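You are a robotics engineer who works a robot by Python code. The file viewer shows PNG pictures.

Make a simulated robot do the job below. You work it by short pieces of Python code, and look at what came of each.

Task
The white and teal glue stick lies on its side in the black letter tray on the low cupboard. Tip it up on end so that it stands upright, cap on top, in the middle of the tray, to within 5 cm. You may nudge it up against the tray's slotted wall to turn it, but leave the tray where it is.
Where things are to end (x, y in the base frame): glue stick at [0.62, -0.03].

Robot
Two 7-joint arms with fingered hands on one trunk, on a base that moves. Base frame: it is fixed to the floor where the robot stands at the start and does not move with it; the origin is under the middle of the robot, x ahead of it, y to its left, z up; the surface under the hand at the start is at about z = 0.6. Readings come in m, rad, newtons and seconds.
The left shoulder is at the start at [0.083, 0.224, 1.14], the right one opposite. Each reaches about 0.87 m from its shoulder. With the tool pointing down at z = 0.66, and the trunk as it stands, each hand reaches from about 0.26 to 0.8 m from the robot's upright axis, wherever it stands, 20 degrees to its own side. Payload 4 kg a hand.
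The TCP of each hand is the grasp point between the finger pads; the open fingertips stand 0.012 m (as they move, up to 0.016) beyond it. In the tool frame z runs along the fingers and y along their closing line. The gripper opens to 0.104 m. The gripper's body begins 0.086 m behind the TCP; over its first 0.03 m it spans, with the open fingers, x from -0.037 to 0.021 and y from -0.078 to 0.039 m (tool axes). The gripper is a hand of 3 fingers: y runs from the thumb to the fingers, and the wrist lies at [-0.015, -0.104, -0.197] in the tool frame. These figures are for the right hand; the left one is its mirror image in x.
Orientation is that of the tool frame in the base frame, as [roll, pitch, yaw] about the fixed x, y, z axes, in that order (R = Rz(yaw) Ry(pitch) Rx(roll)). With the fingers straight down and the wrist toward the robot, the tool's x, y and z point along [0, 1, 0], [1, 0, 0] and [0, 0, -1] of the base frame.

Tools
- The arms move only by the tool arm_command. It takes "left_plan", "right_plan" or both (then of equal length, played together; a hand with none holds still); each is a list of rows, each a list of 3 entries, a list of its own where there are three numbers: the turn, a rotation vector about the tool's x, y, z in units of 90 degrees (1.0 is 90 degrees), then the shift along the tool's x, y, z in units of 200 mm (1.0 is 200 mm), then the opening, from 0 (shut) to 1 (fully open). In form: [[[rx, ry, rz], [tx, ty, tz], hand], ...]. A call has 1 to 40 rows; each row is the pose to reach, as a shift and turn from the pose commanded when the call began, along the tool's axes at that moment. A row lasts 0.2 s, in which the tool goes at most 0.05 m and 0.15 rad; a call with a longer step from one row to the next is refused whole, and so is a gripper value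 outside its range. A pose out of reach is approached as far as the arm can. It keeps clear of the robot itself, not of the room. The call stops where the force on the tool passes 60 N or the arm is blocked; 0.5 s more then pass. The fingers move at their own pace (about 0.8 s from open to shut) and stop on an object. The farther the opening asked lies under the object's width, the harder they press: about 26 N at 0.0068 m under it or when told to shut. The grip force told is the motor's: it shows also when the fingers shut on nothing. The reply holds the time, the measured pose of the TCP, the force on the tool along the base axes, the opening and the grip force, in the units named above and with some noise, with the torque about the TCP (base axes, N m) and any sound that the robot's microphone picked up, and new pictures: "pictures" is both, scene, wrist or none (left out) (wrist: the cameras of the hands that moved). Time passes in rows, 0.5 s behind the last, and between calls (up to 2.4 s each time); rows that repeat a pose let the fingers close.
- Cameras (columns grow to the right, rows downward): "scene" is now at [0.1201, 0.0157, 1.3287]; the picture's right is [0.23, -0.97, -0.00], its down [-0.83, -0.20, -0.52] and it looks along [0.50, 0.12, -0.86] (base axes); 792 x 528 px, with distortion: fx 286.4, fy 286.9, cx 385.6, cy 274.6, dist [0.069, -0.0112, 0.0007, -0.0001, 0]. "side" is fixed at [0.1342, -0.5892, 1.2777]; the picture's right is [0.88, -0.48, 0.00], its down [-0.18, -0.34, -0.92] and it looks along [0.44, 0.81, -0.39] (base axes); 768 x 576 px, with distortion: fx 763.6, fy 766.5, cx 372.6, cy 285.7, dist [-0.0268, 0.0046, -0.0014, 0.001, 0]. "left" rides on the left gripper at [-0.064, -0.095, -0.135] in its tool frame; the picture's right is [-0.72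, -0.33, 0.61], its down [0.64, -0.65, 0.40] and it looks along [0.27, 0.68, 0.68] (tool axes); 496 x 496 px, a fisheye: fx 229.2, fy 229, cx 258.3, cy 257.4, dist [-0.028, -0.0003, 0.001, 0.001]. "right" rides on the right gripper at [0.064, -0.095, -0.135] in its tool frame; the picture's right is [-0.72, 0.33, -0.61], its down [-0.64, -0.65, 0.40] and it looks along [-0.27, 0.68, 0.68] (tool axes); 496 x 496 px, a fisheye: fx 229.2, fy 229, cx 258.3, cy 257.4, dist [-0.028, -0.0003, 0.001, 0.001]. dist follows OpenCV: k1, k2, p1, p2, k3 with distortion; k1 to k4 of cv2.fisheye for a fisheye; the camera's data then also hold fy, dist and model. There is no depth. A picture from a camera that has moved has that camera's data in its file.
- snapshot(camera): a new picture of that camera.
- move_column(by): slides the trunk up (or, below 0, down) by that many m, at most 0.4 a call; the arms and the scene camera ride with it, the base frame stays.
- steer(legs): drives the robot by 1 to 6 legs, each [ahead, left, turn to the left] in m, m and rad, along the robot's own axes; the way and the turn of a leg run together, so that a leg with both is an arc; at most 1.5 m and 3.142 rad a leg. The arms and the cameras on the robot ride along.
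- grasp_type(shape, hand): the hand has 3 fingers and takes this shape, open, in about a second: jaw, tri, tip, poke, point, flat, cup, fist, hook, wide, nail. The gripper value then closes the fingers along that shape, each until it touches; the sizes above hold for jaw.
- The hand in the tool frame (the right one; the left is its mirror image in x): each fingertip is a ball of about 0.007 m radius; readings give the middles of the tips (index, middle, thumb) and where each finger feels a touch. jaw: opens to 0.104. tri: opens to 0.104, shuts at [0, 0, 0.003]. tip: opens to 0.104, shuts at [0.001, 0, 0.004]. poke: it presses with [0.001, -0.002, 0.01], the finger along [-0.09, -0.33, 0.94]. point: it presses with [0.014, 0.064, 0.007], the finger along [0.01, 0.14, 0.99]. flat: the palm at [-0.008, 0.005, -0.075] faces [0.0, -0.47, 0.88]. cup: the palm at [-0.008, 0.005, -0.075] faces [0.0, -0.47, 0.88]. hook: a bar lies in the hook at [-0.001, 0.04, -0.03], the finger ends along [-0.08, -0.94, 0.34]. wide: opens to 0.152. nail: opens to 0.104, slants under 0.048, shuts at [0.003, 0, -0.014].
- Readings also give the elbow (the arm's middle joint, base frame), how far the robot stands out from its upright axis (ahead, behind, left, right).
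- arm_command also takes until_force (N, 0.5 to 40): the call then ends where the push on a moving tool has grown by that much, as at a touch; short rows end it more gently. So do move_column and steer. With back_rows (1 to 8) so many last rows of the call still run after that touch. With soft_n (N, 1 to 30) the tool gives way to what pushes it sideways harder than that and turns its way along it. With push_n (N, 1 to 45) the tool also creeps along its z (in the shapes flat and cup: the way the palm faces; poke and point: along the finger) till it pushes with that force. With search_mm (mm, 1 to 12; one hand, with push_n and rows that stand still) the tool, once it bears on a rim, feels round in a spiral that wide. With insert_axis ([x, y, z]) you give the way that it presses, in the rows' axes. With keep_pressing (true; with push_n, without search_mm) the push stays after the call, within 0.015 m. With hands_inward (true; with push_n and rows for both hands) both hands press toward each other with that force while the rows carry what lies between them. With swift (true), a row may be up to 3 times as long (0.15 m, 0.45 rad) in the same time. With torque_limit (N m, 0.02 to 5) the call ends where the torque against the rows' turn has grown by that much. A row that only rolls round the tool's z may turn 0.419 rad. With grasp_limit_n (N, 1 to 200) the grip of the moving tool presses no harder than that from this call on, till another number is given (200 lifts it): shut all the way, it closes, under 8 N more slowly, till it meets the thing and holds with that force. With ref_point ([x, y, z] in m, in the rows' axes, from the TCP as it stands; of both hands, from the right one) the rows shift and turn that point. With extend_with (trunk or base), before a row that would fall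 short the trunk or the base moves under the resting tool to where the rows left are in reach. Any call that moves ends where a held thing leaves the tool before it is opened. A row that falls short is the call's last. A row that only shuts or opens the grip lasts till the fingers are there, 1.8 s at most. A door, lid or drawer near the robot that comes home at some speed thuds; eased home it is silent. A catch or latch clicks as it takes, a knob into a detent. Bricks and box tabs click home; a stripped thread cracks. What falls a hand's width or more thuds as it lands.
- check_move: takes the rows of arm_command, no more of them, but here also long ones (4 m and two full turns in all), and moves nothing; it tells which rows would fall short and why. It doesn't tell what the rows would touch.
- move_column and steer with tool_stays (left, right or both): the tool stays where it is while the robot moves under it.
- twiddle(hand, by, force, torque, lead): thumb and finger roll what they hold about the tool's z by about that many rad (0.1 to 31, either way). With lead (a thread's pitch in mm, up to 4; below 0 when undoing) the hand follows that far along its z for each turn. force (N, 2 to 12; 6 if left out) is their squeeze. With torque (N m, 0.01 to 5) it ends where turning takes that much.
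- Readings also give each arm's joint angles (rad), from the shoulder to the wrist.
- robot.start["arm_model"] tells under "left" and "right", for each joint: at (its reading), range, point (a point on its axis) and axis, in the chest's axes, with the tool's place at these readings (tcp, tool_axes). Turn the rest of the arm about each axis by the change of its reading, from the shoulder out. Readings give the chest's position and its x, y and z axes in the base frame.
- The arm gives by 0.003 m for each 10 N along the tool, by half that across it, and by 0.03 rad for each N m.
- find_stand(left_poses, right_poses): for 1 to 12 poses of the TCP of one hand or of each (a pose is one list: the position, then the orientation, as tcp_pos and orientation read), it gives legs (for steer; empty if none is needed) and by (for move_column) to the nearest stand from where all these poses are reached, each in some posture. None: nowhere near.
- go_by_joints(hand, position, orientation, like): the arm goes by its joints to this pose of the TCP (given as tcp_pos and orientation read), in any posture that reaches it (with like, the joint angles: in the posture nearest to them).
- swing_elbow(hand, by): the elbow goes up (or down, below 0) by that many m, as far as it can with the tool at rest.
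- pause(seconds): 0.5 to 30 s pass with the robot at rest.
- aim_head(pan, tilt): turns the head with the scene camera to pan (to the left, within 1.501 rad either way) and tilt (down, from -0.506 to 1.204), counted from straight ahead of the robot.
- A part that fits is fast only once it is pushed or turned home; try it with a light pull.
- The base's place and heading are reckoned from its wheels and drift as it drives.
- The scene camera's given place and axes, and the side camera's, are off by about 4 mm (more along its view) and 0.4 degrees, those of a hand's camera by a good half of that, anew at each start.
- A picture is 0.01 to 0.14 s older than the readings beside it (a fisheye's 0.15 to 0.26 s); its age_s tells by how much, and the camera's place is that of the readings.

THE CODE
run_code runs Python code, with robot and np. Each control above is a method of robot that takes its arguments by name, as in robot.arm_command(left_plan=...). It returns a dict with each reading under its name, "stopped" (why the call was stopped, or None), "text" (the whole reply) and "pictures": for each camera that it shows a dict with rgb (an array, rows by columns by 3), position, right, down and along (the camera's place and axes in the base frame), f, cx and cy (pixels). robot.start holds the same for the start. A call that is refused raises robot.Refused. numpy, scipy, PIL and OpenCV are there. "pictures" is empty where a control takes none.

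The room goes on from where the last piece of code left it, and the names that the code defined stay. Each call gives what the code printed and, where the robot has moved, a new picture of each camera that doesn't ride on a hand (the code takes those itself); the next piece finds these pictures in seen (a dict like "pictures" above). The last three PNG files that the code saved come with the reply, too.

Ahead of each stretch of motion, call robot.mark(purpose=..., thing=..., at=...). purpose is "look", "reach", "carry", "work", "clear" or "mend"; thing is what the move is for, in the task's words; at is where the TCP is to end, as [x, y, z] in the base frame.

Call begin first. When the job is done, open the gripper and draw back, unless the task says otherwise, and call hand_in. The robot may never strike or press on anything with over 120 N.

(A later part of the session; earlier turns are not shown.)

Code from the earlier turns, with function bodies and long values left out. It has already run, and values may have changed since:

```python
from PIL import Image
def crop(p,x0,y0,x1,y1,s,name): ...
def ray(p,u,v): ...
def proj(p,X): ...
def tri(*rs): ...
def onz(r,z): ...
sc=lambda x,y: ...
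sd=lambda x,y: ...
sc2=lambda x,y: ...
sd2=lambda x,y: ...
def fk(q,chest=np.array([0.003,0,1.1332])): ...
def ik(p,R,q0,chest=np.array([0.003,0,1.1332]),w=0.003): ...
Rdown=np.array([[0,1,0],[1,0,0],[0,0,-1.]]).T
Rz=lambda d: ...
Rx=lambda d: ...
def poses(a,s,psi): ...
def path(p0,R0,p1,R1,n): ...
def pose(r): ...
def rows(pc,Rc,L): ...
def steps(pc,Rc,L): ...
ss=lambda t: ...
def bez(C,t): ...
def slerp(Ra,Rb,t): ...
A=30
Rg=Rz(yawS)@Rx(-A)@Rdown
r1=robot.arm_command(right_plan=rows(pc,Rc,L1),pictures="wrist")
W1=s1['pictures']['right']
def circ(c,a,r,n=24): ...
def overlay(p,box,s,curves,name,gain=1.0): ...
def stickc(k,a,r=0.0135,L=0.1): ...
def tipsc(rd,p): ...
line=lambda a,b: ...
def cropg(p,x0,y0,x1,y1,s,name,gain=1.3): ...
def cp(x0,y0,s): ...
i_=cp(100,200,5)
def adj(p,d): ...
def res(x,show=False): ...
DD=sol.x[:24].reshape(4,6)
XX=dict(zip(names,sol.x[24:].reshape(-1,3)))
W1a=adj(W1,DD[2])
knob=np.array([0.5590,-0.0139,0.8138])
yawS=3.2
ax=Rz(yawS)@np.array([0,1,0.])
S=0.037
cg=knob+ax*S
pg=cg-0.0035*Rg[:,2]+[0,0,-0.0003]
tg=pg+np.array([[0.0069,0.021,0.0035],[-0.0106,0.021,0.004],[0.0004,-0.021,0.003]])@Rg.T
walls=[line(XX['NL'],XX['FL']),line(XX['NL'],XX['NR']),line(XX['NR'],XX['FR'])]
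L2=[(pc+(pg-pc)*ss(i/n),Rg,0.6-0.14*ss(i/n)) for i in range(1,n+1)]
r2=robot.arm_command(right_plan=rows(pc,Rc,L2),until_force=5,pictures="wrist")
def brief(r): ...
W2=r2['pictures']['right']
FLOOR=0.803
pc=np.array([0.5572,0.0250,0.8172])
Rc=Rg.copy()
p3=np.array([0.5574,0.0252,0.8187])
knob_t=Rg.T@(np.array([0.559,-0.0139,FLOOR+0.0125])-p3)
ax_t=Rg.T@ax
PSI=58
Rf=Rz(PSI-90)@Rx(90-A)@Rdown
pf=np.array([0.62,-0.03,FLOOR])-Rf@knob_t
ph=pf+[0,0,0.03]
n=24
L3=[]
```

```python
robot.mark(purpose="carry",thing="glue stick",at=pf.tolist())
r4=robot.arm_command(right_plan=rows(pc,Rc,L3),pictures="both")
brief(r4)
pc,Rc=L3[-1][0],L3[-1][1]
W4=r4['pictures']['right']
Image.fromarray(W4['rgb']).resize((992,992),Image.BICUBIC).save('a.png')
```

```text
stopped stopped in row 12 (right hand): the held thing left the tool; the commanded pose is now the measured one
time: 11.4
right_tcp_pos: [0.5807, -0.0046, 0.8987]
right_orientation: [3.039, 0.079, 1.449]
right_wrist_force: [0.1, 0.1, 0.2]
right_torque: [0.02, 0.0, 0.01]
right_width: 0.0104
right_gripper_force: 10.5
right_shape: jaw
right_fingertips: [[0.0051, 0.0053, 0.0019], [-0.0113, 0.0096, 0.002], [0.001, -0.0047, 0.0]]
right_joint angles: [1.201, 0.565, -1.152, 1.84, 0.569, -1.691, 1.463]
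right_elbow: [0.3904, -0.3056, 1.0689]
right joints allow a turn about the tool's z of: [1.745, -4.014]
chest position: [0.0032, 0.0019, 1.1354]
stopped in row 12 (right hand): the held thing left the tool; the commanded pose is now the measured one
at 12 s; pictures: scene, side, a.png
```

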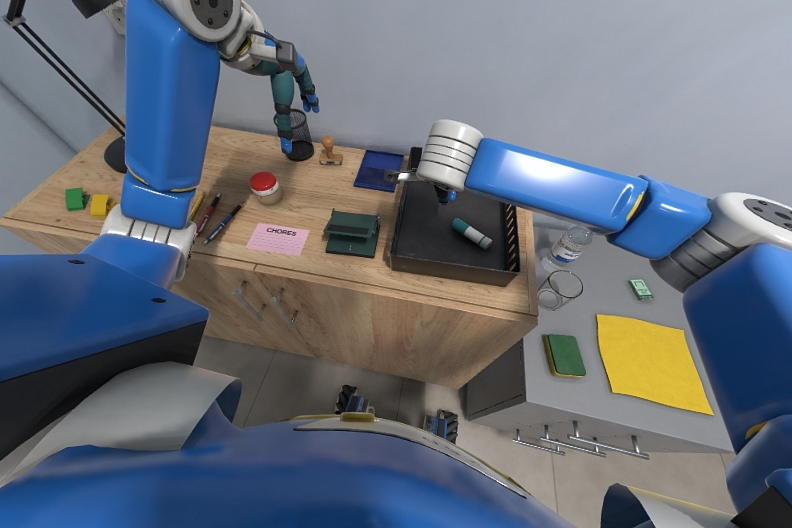

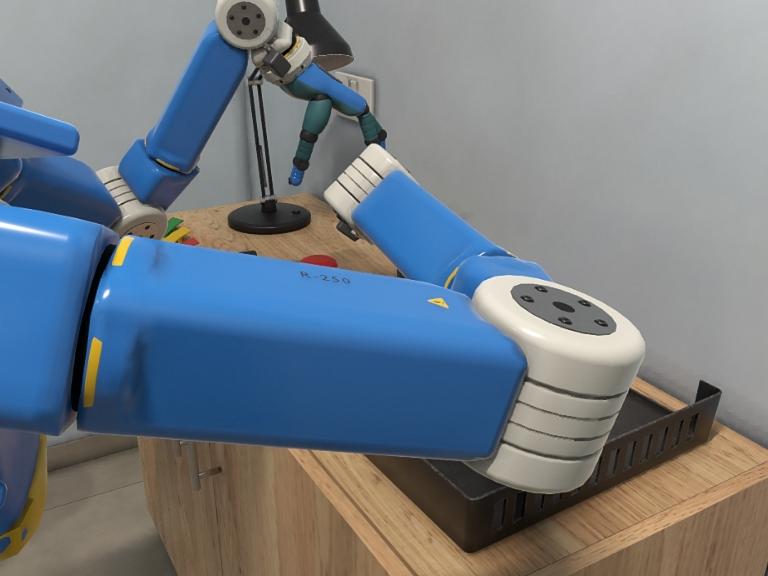

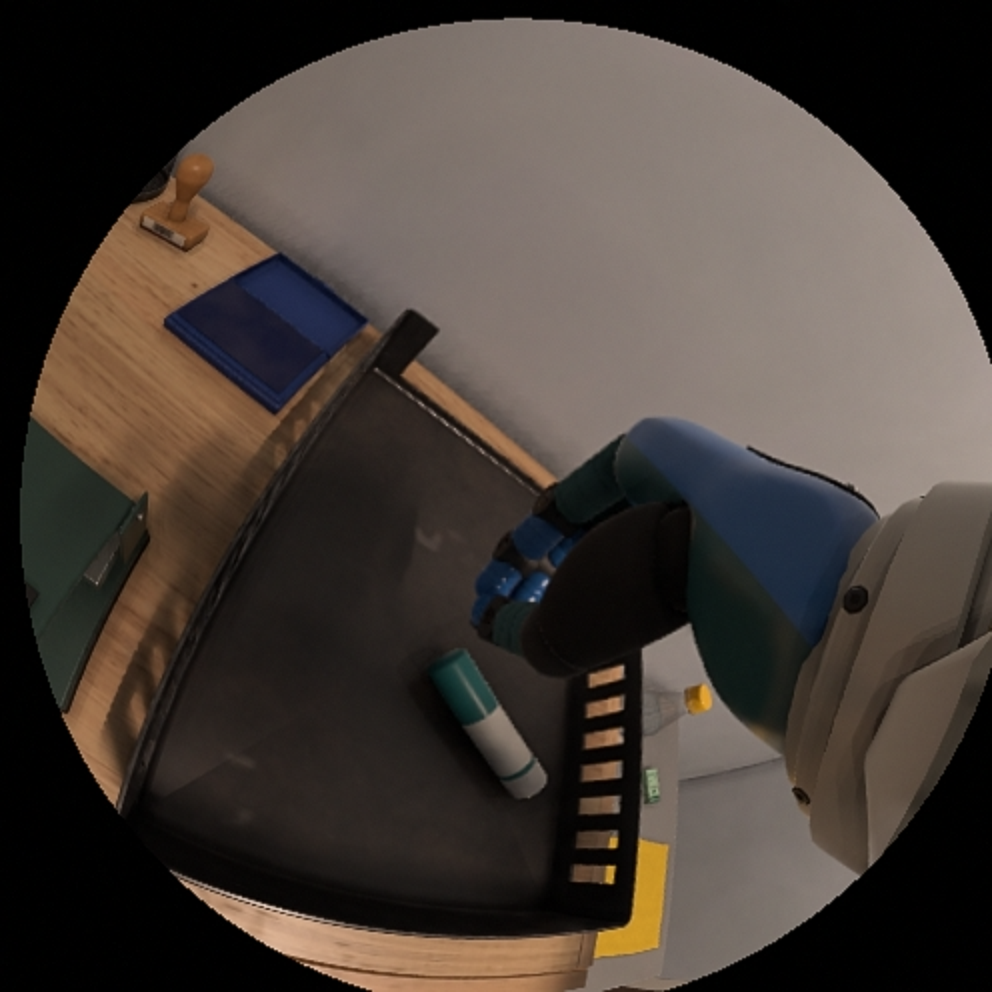

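```python
print([ (k,v) for k,v in r4.items() if 'sound' in k or 'heard' in k])
C5=robot.snapshot(camera='scene')['pictures']['scene']
W5=robot.snapshot(camera='right')['pictures']['right']
Lf5=robot.snapshot(camera='left')['pictures']['left']
C5a,W5a,Lf5a=adj(C5,DD[0]),adj(W5,DD[2]),adj(Lf5,DD[3])
walls=[line(XX['NL'],XX['FL']),line(XX['NL'],XX['NR']),line(XX['NR'],XX['FR'])]
overlay(C5a,(385,180,525,290),8,walls,'a.png',1.3)
overlay(W5a,(180,260,330,420),7,walls,'b.png',1.4)
overlay(Lf5a,(380,100,496,310),5,walls,'c.png',1.3)
```

```text
[]
at 12 s; pictures: a.png, b.png, c.png
```

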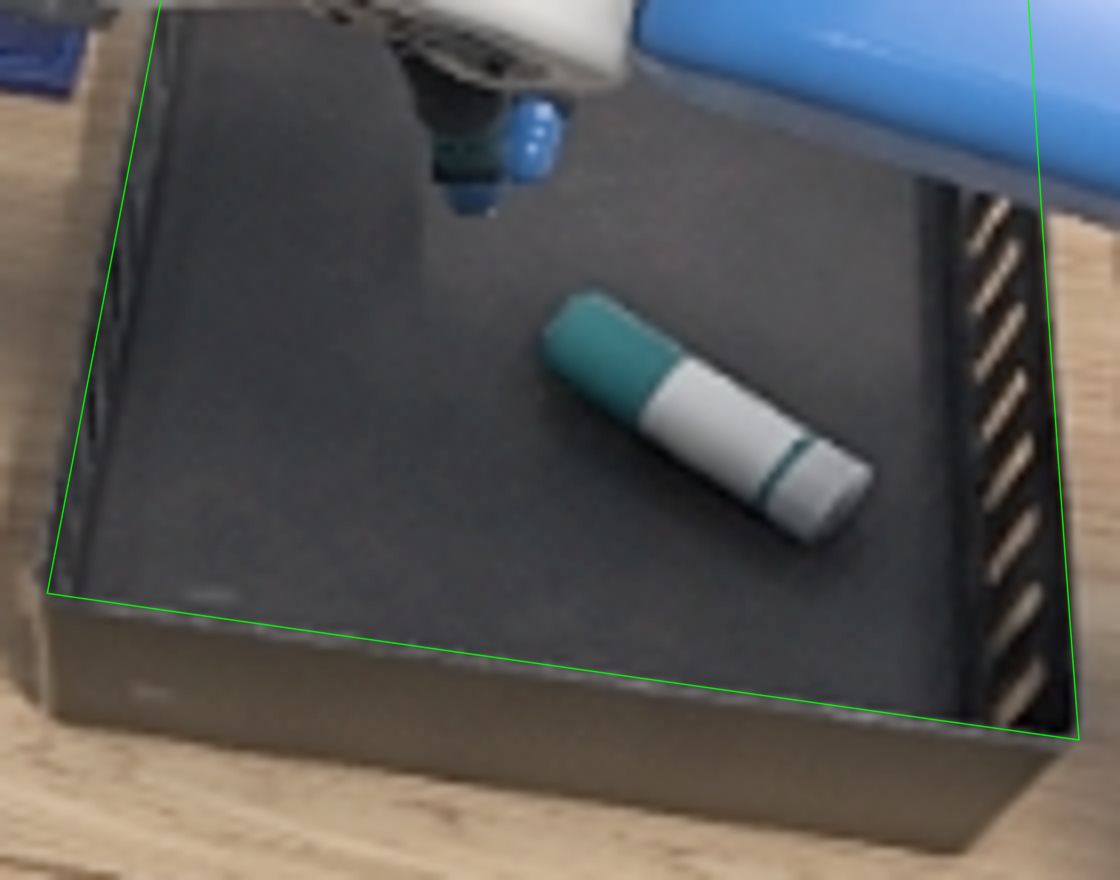

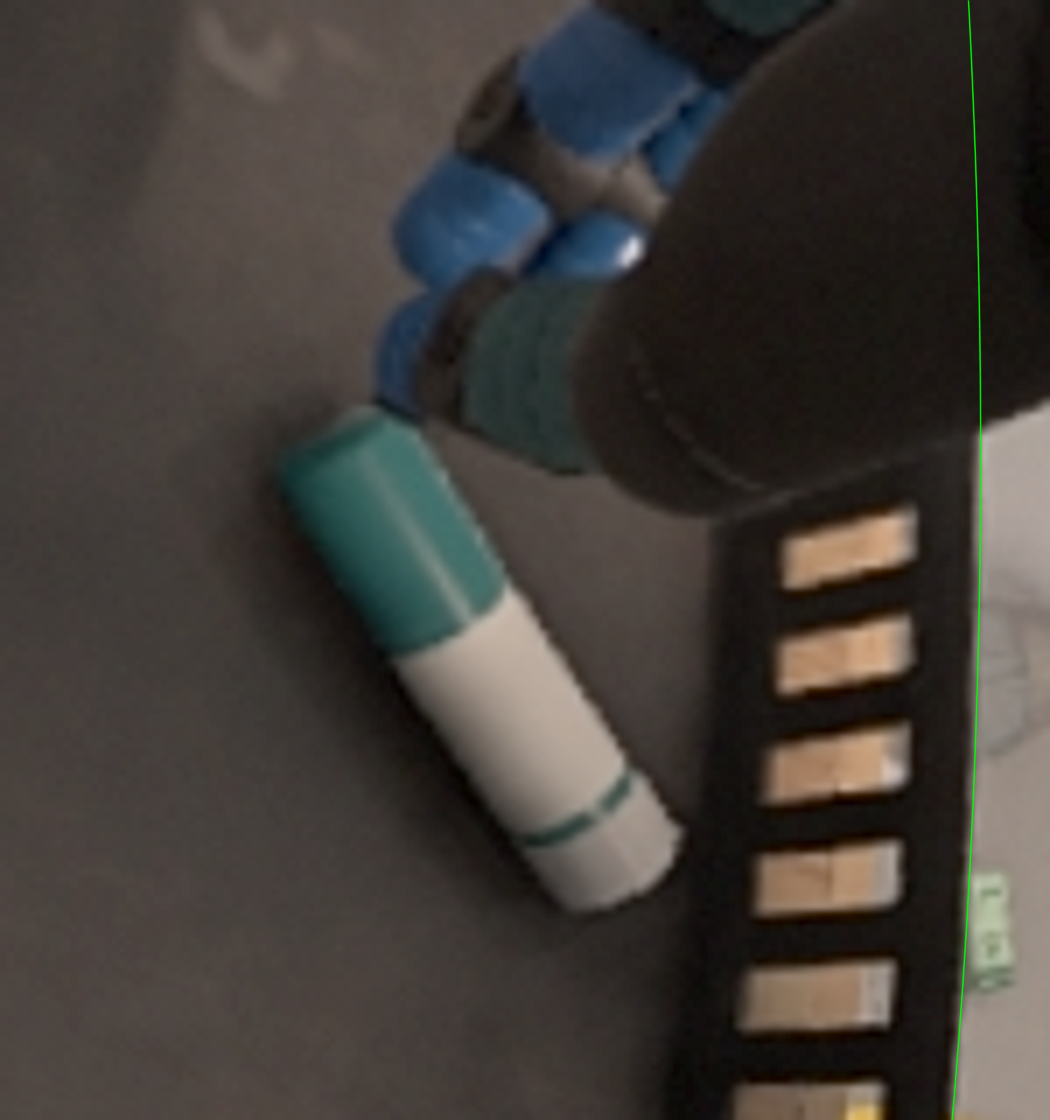

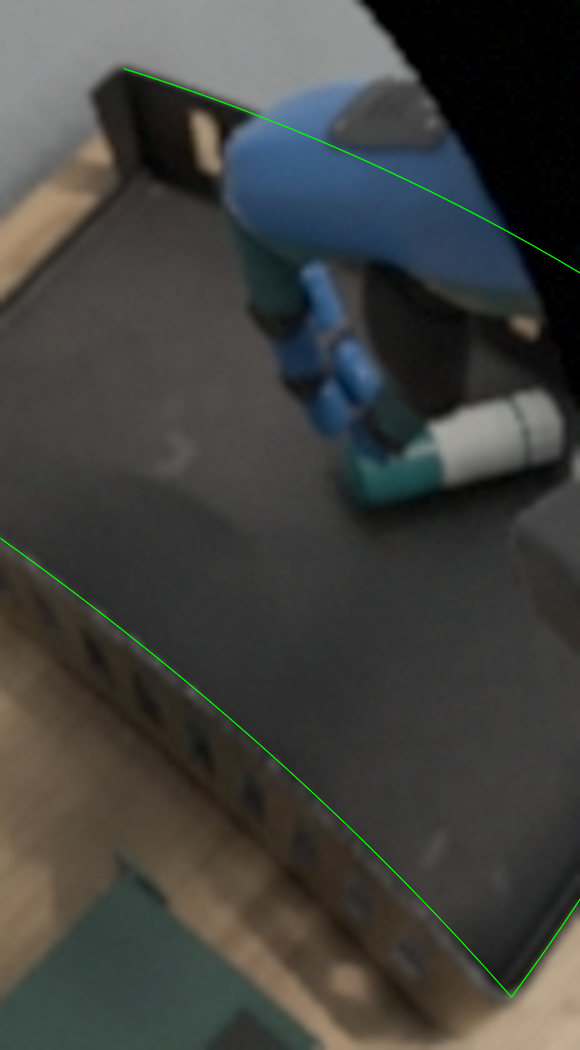

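```python
robot.mark(purpose="mend",thing="glue stick",at=r4['right_tcp_pos'] if isinstance(r4['right_tcp_pos'],list) else list(map(float,r4['right_tcp_pos'])))
r6=robot.grasp_type(shape='tip',hand='right');brief(r6)
C6=robot.snapshot(camera='scene')['pictures']['scene']
W6=robot.snapshot(camera='right')['pictures']['right']
Lf6=robot.snapshot(camera='left')['pictures']['left']
C6a,W6a,Lf6a=adj(C6,DD[0]),adj(W6,DD[2]),adj(Lf6,DD[3])
overlay(C6a,(385,180,525,290),8,walls,'a.png',1.3)
overlay(W6a,(180,200,380,420),5,walls,'b.png',1.4)
overlay(Lf6a,(366,100,496,250),7,walls,'c.png',1.3)
```

```text
stopped None
time: 13.0
right_tcp_pos: [0.5805, -0.0046, 0.8987]
right_orientation: [3.042, 0.078, 1.451]
right_wrist_force: [-0.2, 0.7, 0.4]
right_torque: [-0.01, 0.01, -0.03]
right_width: 0.0931
right_gripper_force: 0.1
right_shape: tip
right_fingertips: [[-0.0007, 0.0552, 0.0031], [-0.0091, -0.0054, -0.0443], [-0.0008, -0.0553, 0.0027]]
right_joint angles: [1.203, 0.564, -1.152, 1.836, 0.572, -1.691, 1.459]
right_elbow: [0.3877, -0.3058, 1.0648]
chest position: [0.0027, 0.0011, 1.1354]
at 13 s; pictures: scene, side, a.png, b.png, c.png
```

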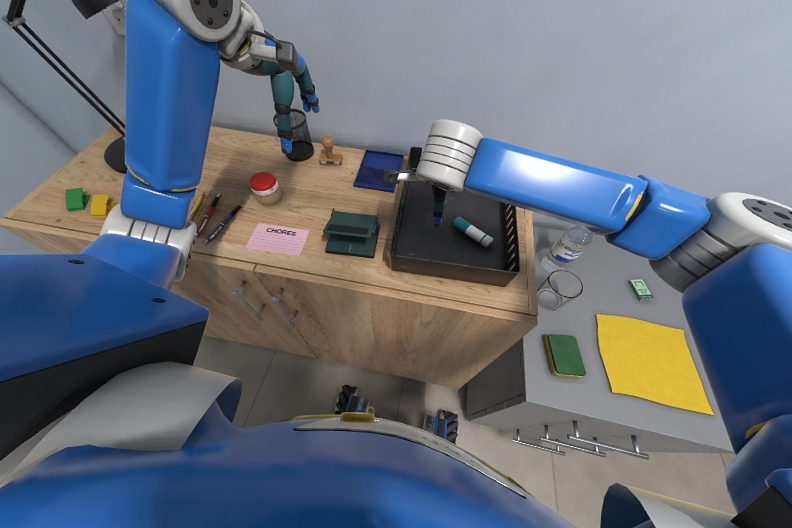

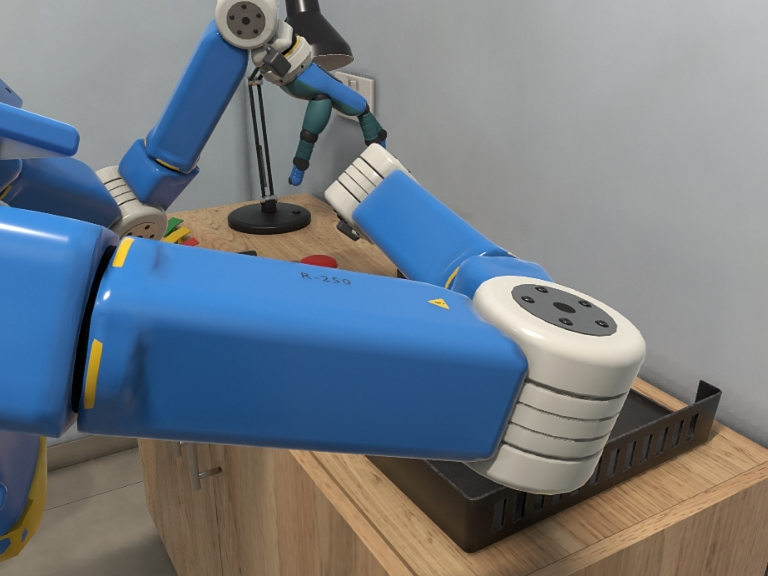

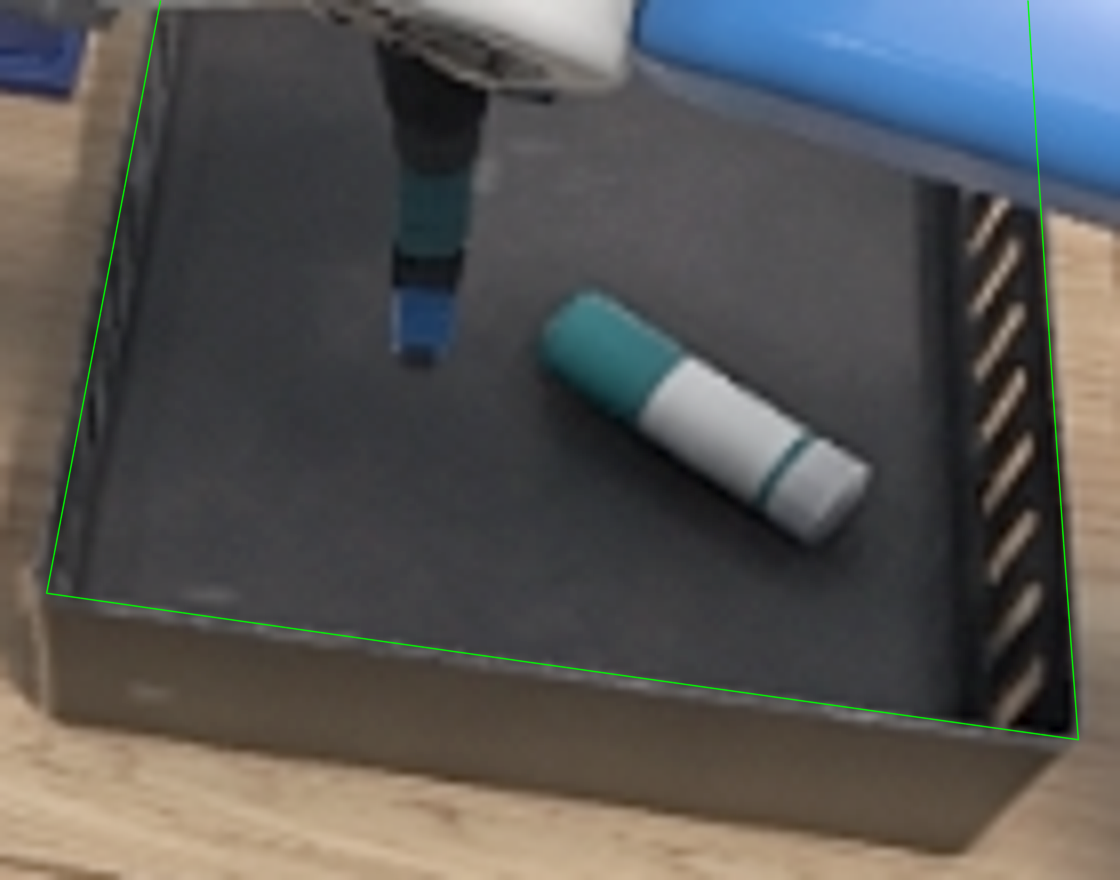

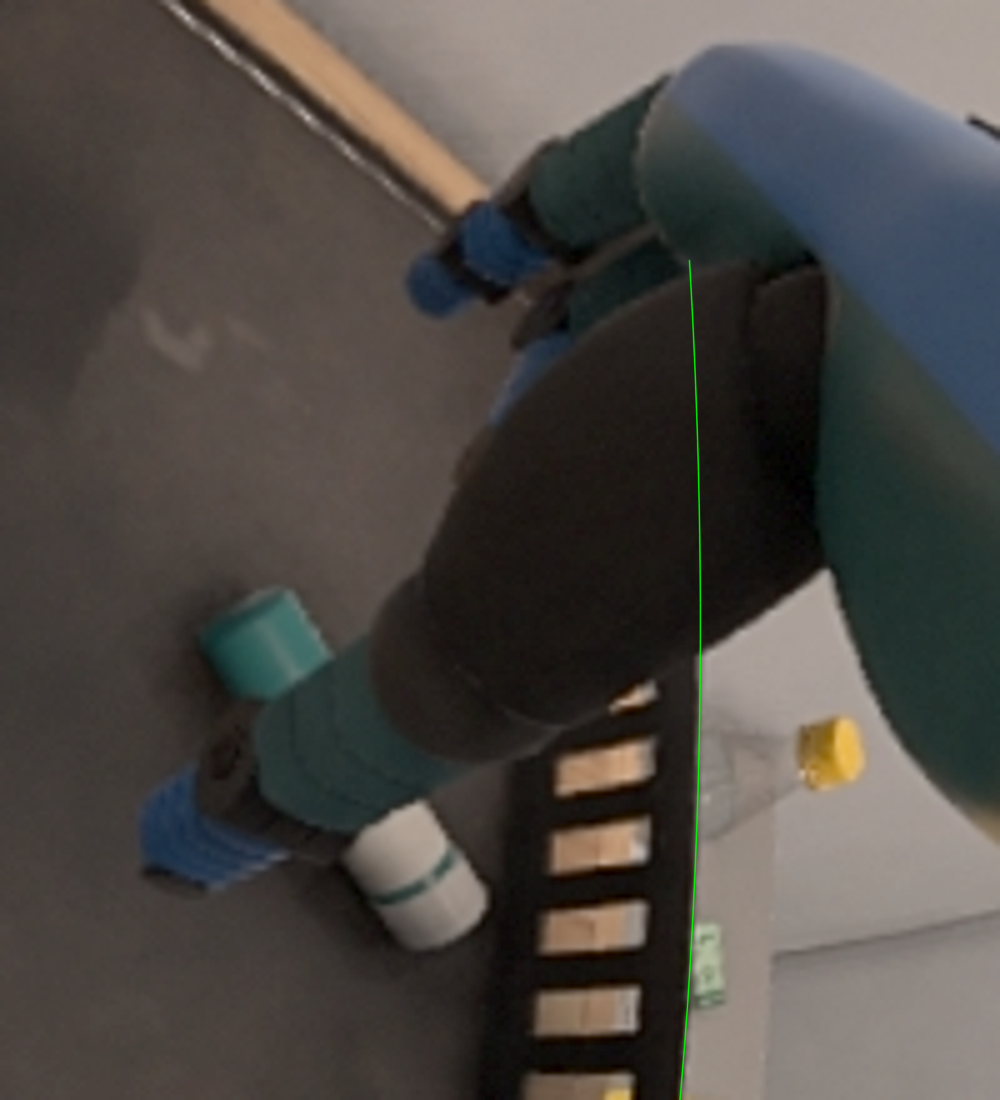

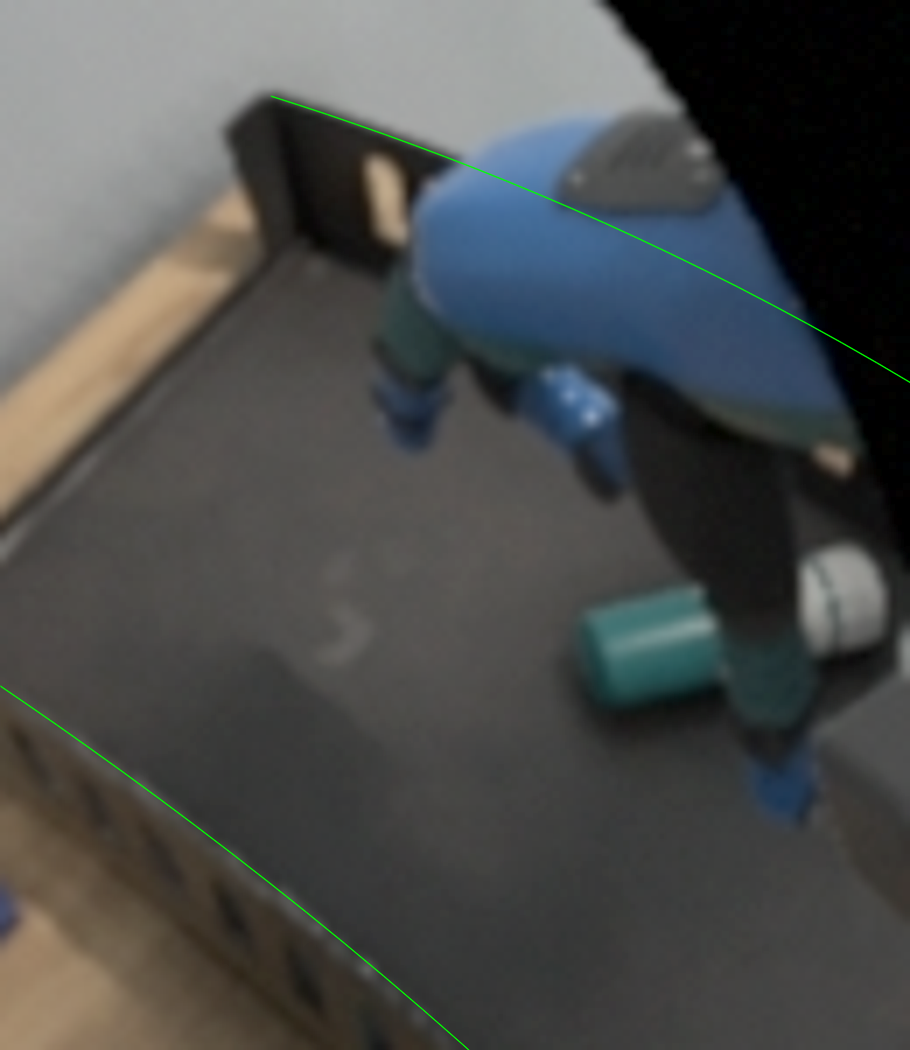

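```python
k_=cp(385,180,8);l_=cp(180,260,7);m_=cp(366,100,7)
ZA=0.8148
obs={'knob':[(C6a,k_(840,503)),(W5a,l_(625,868))],'ring':[(C6a,k_(778,470)),(W5a,l_(578,797))],'capb':[(C6a,k_(660,390)),(W5a,l_(452,617))],'cap':[(C6a,k_(566,316)),(W5a,l_(338,445)),(Lf6a,m_(598,658))]}
for k,v in obs.items():
    rs=[ray(c,*uv) for c,uv in v];print(k,tri(*rs),[onz(r,ZA) for r in rs])
```

```text
knob (array([ 0.5561, -0.1232,  0.8145]), [0.0004, 0.0004]) [array([ 0.5562, -0.1233,  0.8148]), array([ 0.5556, -0.1225,  0.8148])]
ring (array([ 0.5639, -0.1061,  0.816 ]), [0.0007, 0.0007]) [array([ 0.5642, -0.106 ,  0.8148]), array([ 0.5651, -0.1079,  0.8148])]
capb (array([ 0.5854, -0.0713,  0.8157]), [0.0, 0.0]) [array([ 0.5862, -0.0715,  0.8148]), array([ 0.5859, -0.072 ,  0.8148])]
cap (array([ 0.6028, -0.041 ,  0.8192]), [0.0013, 0.0024, 0.0012]) [array([ 0.6084, -0.0422,  0.8148]), array([ 0.6037, -0.0411,  0.8148]), array([ 0.6051, -0.0454,  0.8148])]
at 13 s; pictures: none, as the robot has not moved
```

```python
AZ=59.0;A2=26;S2=0.054;RAD=0.0125
knob=np.array([0.556,-0.123,0.8155]);ax=np.array([np.cos(np.radians(AZ)),np.sin(np.radians(AZ)),0])
Rg2=Rz(AZ-90)@Rx(-A2)@Rdown
tipc=np.array([0,0,0.0033])
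cg2=knob+ax*S2;cg2[2]=0.8122
pg2=cg2-Rg2@tipc
pc,Rc=pose(r6)
ppre2=pg2+[0,0,0.022]
n=10;L4=[]
for i in range(1,n+1):
    t=ss(i/n)
    L4.append((bez([pc,pc+[0,-0.04,-0.005],ppre2+[0,0,0.03],ppre2],t),slerp(Rc,Rg2,ss(i/n*1.1)),1-(1-0.5)*ss(i/n*1.1)))
print(steps(pc,Rc,L4),pg2)
def tippath(c0,n=22,gap=0.008,hover=0.010,az1=58):
    L=[]
    for i in range(1,n+1):
        t=i/n;th=90*ss((t-0.05)/0.95);u=ss(t)
        R=Rz(AZ+(az1-AZ)*u-90)@Rx(th-A2)@Rdown
        c=c0+(np.array([0.62,-0.03,0])-c0)*u
        c[2]=FLOOR+S2*np.sin(np.radians(th))+0.0092*np.cos(np.radians(th))+gap*ss(t/0.18)+(hover-gap)*u
        L.append((c-R@tipc,R,0.0))
    return L
L5=tippath(cg2);print(steps(pg2,Rg2,L5))
for p,R,_ in [(pg2,Rg2,0)]+L5[1::3]+[L5[-1]]: print(p,'cam',p+R@[0.064,-0.095,-0.135],'wr',p+R@[-0.015,-0.104,-0.197])
print(robot.check_move(right_plan=rows(pc,Rc,L4+[(pg2,Rg2,0.5)]+L5))['text'])
q=np.array(r6['right_joint angles'])
for p,R,_ in L4+[(pg2,Rg2,0.5)]: q,e=ik(p,R,q)
print(q,e)
```

```text
(np.float64(0.015397587278363933), 0.09699144957702673) [ 0.5846 -0.0755  0.8152]
(np.float64(0.005863728070829382), 0.11265421146730141)
[ 0.5846 -0.0755  0.8152] cam [0.5632 0.0735 0.9084] wr [0.5329 0.0406 0.9988]
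[ 0.5854 -0.0744  0.8197] cam [0.5637 0.0739 0.914 ] wr [0.533  0.0403 1.004 ]
[ 0.5891 -0.0697  0.8312] cam [0.5606 0.0668 0.9403] wr [0.5238 0.0233 1.0234]
[ 0.5948 -0.0625  0.8444] cam [0.5505 0.0476 0.9758] wr [ 0.5036 -0.0123  1.0419]
[ 0.6014 -0.0541  0.8578] cam [0.5339 0.0175 1.005 ] wr [ 0.4778 -0.0568  1.0437]
[ 0.6081 -0.0456  0.8667] cam [ 0.5148 -0.016   1.0142] wr [ 0.4545 -0.0965  1.0204]
[ 0.6139 -0.0383  0.8695] cam [ 0.4991 -0.0431  1.0042] wr [ 0.4397 -0.1215  0.9818]
[ 0.6176 -0.0336  0.8688] cam [ 0.4902 -0.0583  0.9892] wr [ 0.4338 -0.1316  0.9491]
[ 0.6184 -0.0325  0.8684] cam [ 0.4884 -0.0613  0.9851] wr [ 0.4329 -0.1331  0.9413]
every row is in reach
right fingertips at the last pose, as now bent (base frame): [[0.669, -0.062, 0.868], [0.591, -0.07, 0.882], [0.569, 0.0, 0.868]]
[ 1.1992  0.3639 -1.2685  1.359   0.6438 -1.9513  1.5015] 2.9068972480842173e-06
at 13 s; pictures: scene, side
```

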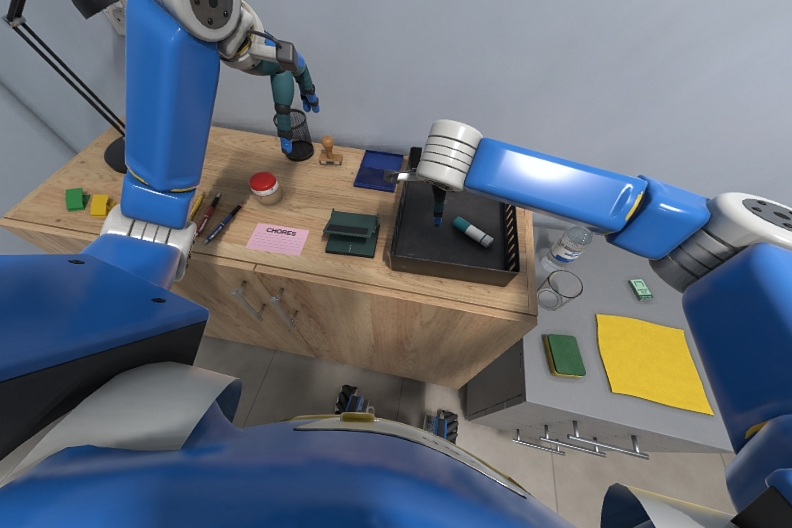

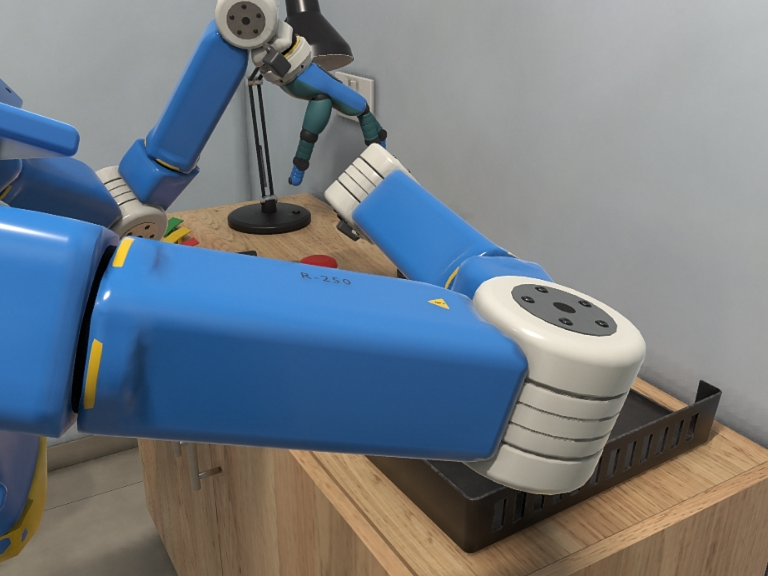

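```python
robot.mark(purpose="mend",thing="glue stick",at=pg2.tolist())
r7=robot.arm_command(right_plan=rows(pc,Rc,L4),pictures="wrist");brief(r7)
pc,Rc=L4[-1][0],L4[-1][1];print(pc)
W7a=adj(robot.snapshot(camera='right')['pictures']['right'],DD[2])
stk=lambda k,a:[(circ(k+a*d,a,RAD),(255,255,0)) for d in (0,0.018,0.059,0.096)]
overlay(W7a,(160,210,330,400),6,stk(knob-[0,0,0.0007],ax)+tipsc(r7,W7a)+walls,'a.png',1.4)
```

```text
stopped None
time: 15.9
right_tcp_pos: [0.5844, -0.0753, 0.8372]
right_orientation: [3.141, 0.453, 1.027]
right_wrist_force: [-0.2, 0.2, -0.5]
right_torque: [0.03, -0.02, 0.01]
right_width: 0.0519
right_gripper_force: 0.1
right_shape: tip
right_fingertips: [[-0.0001, 0.033, 0.0045], [-0.0093, -0.0048, -0.0472], [0.0005, -0.0338, 0.0034]]
right_joint angles: [1.368, 0.424, -1.44, 1.407, 0.88, -1.887, 1.616]
right_elbow: [0.4085, -0.2492, 1.0956]
right joints allow a turn about the tool's z of: [1.047, -2.618]
chest position: [0.0026, 0.0013, 1.135]
[ 0.5846 -0.0755  0.8372]
at 16 s; pictures: scene, side, a.png
```

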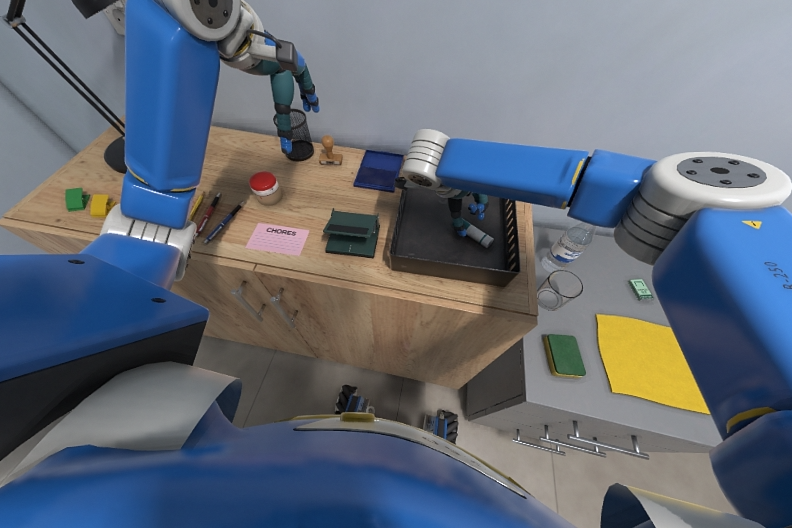

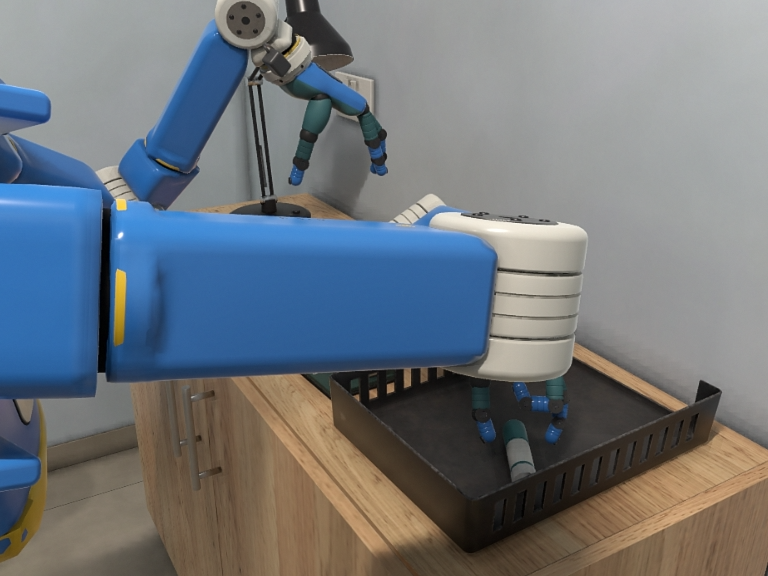

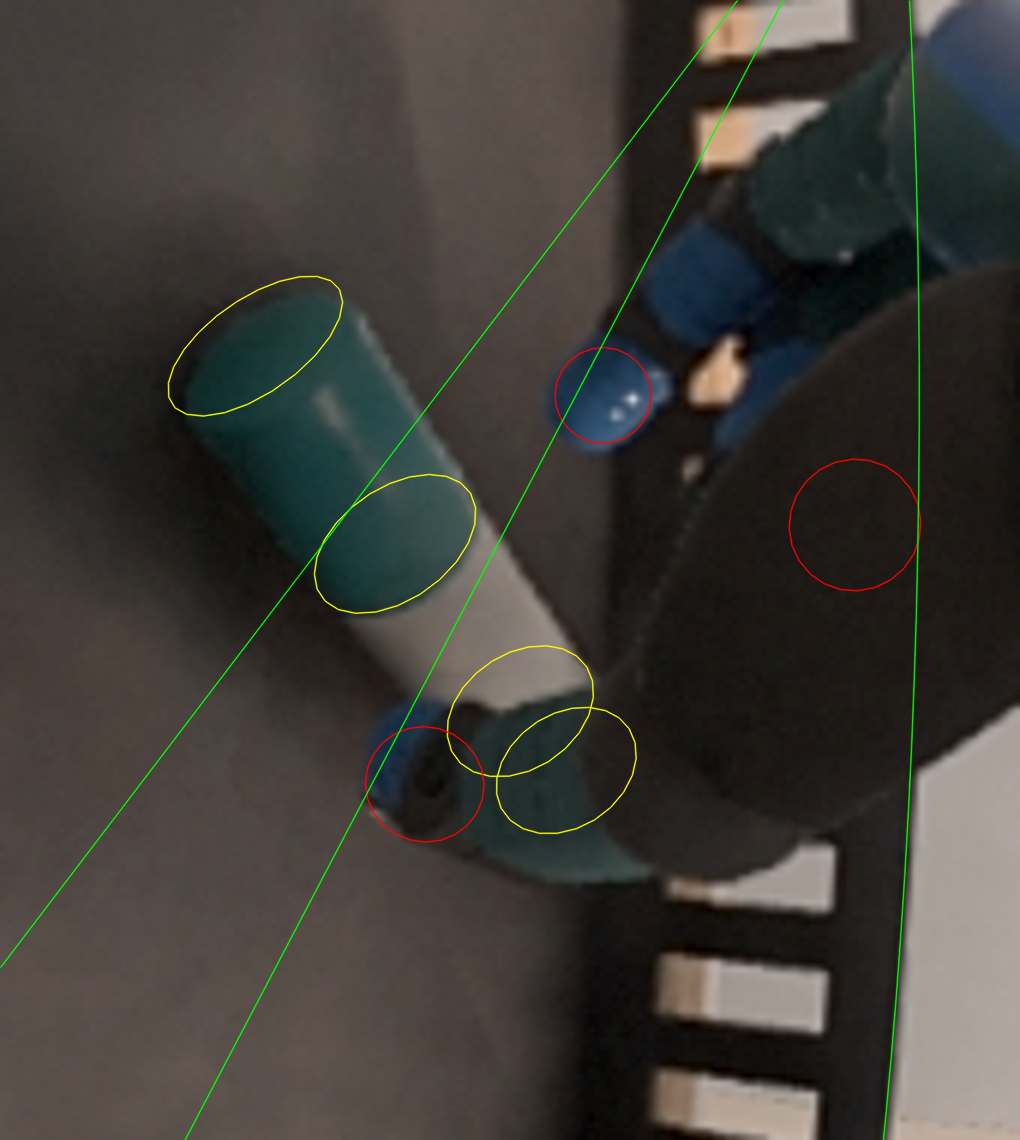

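```python
pe=pg2+[0,0,-0.0015]
L=[(pc+(pe-pc)*f,Rc,o) for f,o in zip((0.25,0.5,0.7,0.82,0.92,1.0),(0.46,0.43,0.41,0.41,0.41,0.41))]
r8=robot.arm_command(right_plan=rows(pc,Rc,L),until_force=2.5);brief(r8)
r9=robot.arm_command(right_plan=[[[0,0,0],[0,0,0],0.0]],grasp_limit_n=6);brief(r9)
S9=robot.snapshot(camera='side')['pictures']['side'];W9=robot.snapshot(camera='right')['pictures']['right']
cropg(S9,460,390,580,500,9,'a.png',1.5);cropg(W9,160,210,330,400,6,'b.png',1.5)
```

```text
stopped None
time: 17.5
right_tcp_pos: [0.5857, -0.0751, 0.8166]
right_orientation: [3.14, 0.452, 1.027]
right_wrist_force: [0.1, 1.1, 2.1]
right_torque: [-0.08, -0.05, 0.02]
right_width: 0.0422
right_gripper_force: 0.1
right_shape: tip
right_fingertips: [[0.0002, 0.0282, 0.0037], [-0.0093, -0.0048, -0.0472], [0.0, -0.0289, 0.003]]
right_touch: [[0.0033, 0.0308, 0.0122], -, -]
right_joint angles: [1.349, 0.4, -1.48, 1.37, 0.871, -1.841, 1.634]
right_elbow: [0.4044, -0.2445, 1.0891]
right joints allow a turn about the tool's z of: [1.047, -2.618]
chest position: [0.0025, 0.0017, 1.137]
stopped None
time: 18.5
right_tcp_pos: [0.5867, -0.0751, 0.817]
right_orientation: [3.138, 0.452, 1.026]
right_wrist_force: [2.0, -1.5, 4.4]
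right_mean force: [0.27, -0.05, 3.22]
right_torque: [-0.04, -0.07, -0.04]
right_width: 0.0162
right_gripper_force: 1.7
right_shape: tip
right_fingertips: [[-0.0002, 0.0176, 0.0045], [-0.0093, -0.0048, -0.0472], [0.0003, -0.0193, 0.0034]]
right_touch: [[0.002, 0.0171, 0.0112], -, [0.0002, -0.014, 0.0041]]
right_joint angles: [1.349, 0.4, -1.48, 1.368, 0.871, -1.841, 1.632]
right_elbow: [0.4044, -0.2445, 1.0891]
right joints allow a turn about the tool's z of: [1.047, -2.618]
chest position: [0.0022, 0.0017, 1.137]
at 18 s; pictures: scene, side, a.png, b.png
```

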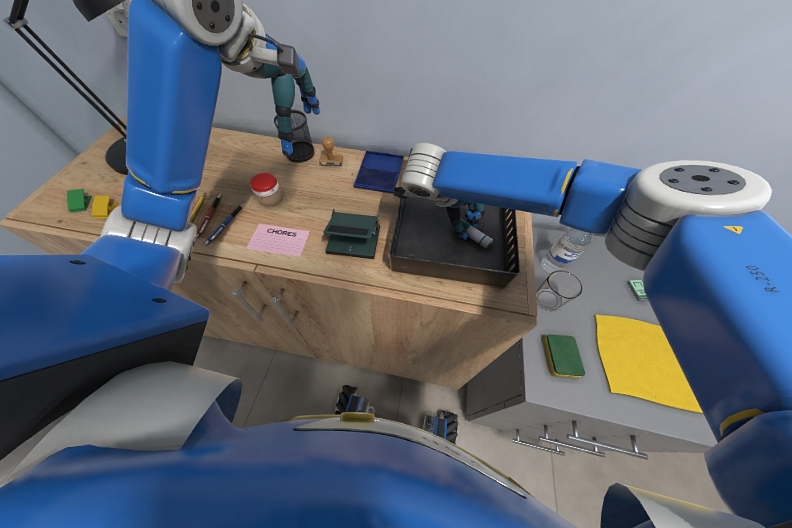

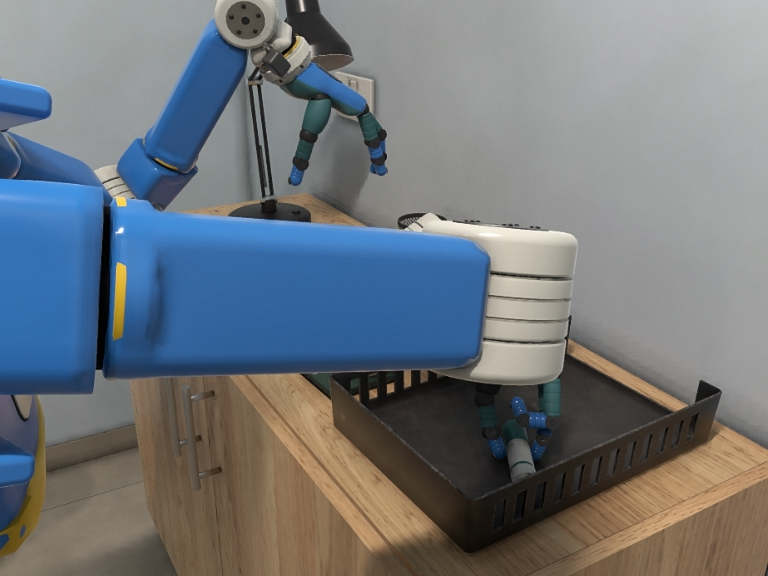

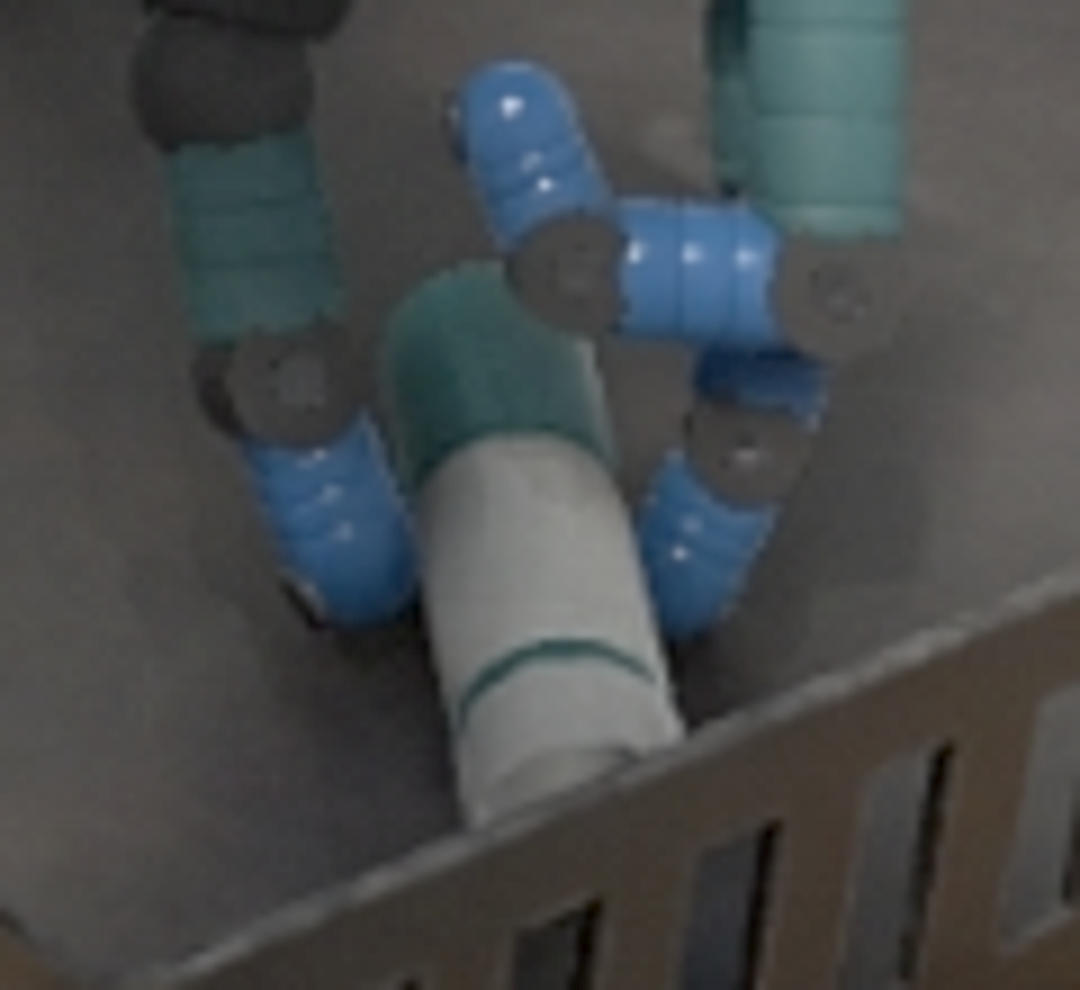

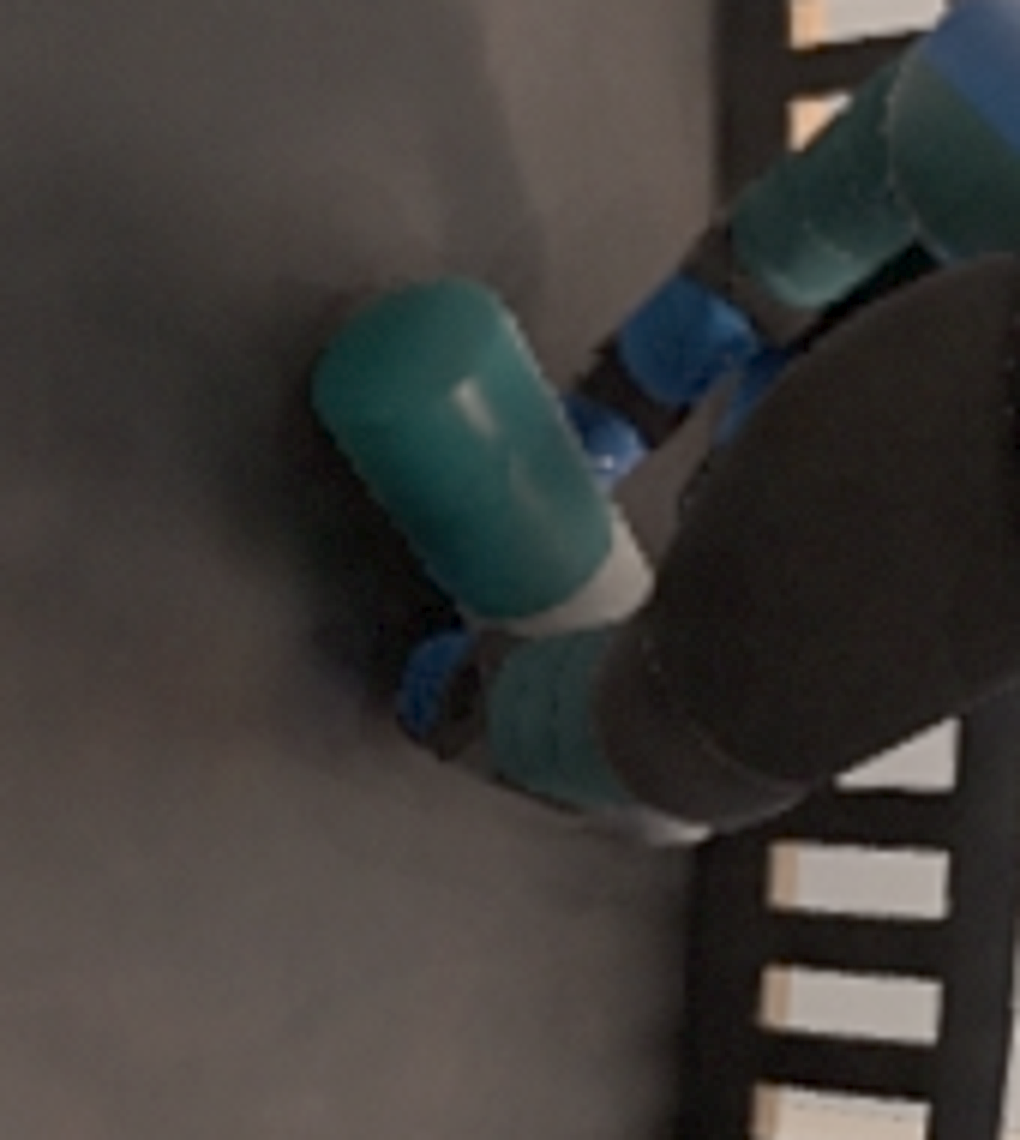

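```python
FLOOR=0.8037
pc=np.array([0.586,-0.0752,0.8158]);Rc=Rg2.copy()
cg2=pc+Rc@tipc
L5=[(pc,Rc,0.0)]+tippath(cg2,n=20,gap=0.008,hover=0.012)
print(steps(pc,Rc,L5))
robot.mark(purpose="carry",thing="glue stick",at=(L5[-1][0]-[0,0,0.012]).tolist())
r10=robot.arm_command(right_plan=rows(pc,Rc,L5),pictures="both");brief(r10)
pc,Rc=L5[-1][0],L5[-1][1];print(pc)
W10=robot.snapshot(camera='right')['pictures']['right'];Lf10=robot.snapshot(camera='left')['pictures']['left']
cropg(W10,140,200,340,420,5,'a.png',1.4);cropg(Lf10,366,100,496,250,7,'b.png',1.3)
```

```text
(np.float64(0.0065064037716137555), 0.12390259008400574)
stopped None
time: 23.7
right_tcp_pos: [0.6167, -0.0321, 0.8712]
right_orientation: [3.131, -1.119, 1.024]
right_wrist_force: [0.6, -0.3, -0.3]
right_torque: [0.01, 0.0, 0.01]
right_width: 0.0162
right_gripper_force: 3.1
right_shape: tip
right_fingertips: [[0.0001, 0.0145, 0.0037], [-0.0091, -0.0029, -0.0544], [0.0003, -0.0193, 0.0034]]
right_touch: [[-0.0006, 0.01, 0.0041], -, [-0.0002, -0.014, 0.0026]]
right_joint angles: [0.686, 0.817, -1.056, 1.958, -0.159, -0.883, 2.601]
right_elbow: [0.279, -0.4184, 0.9745]
right joints allow a turn about the tool's z of: [2.269, -0.873]
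chest position: [0.0034, -0.0001, 1.1348]
[ 0.6184 -0.0325  0.8711]
at 24 s; pictures: scene, side, a.png, b.png
```

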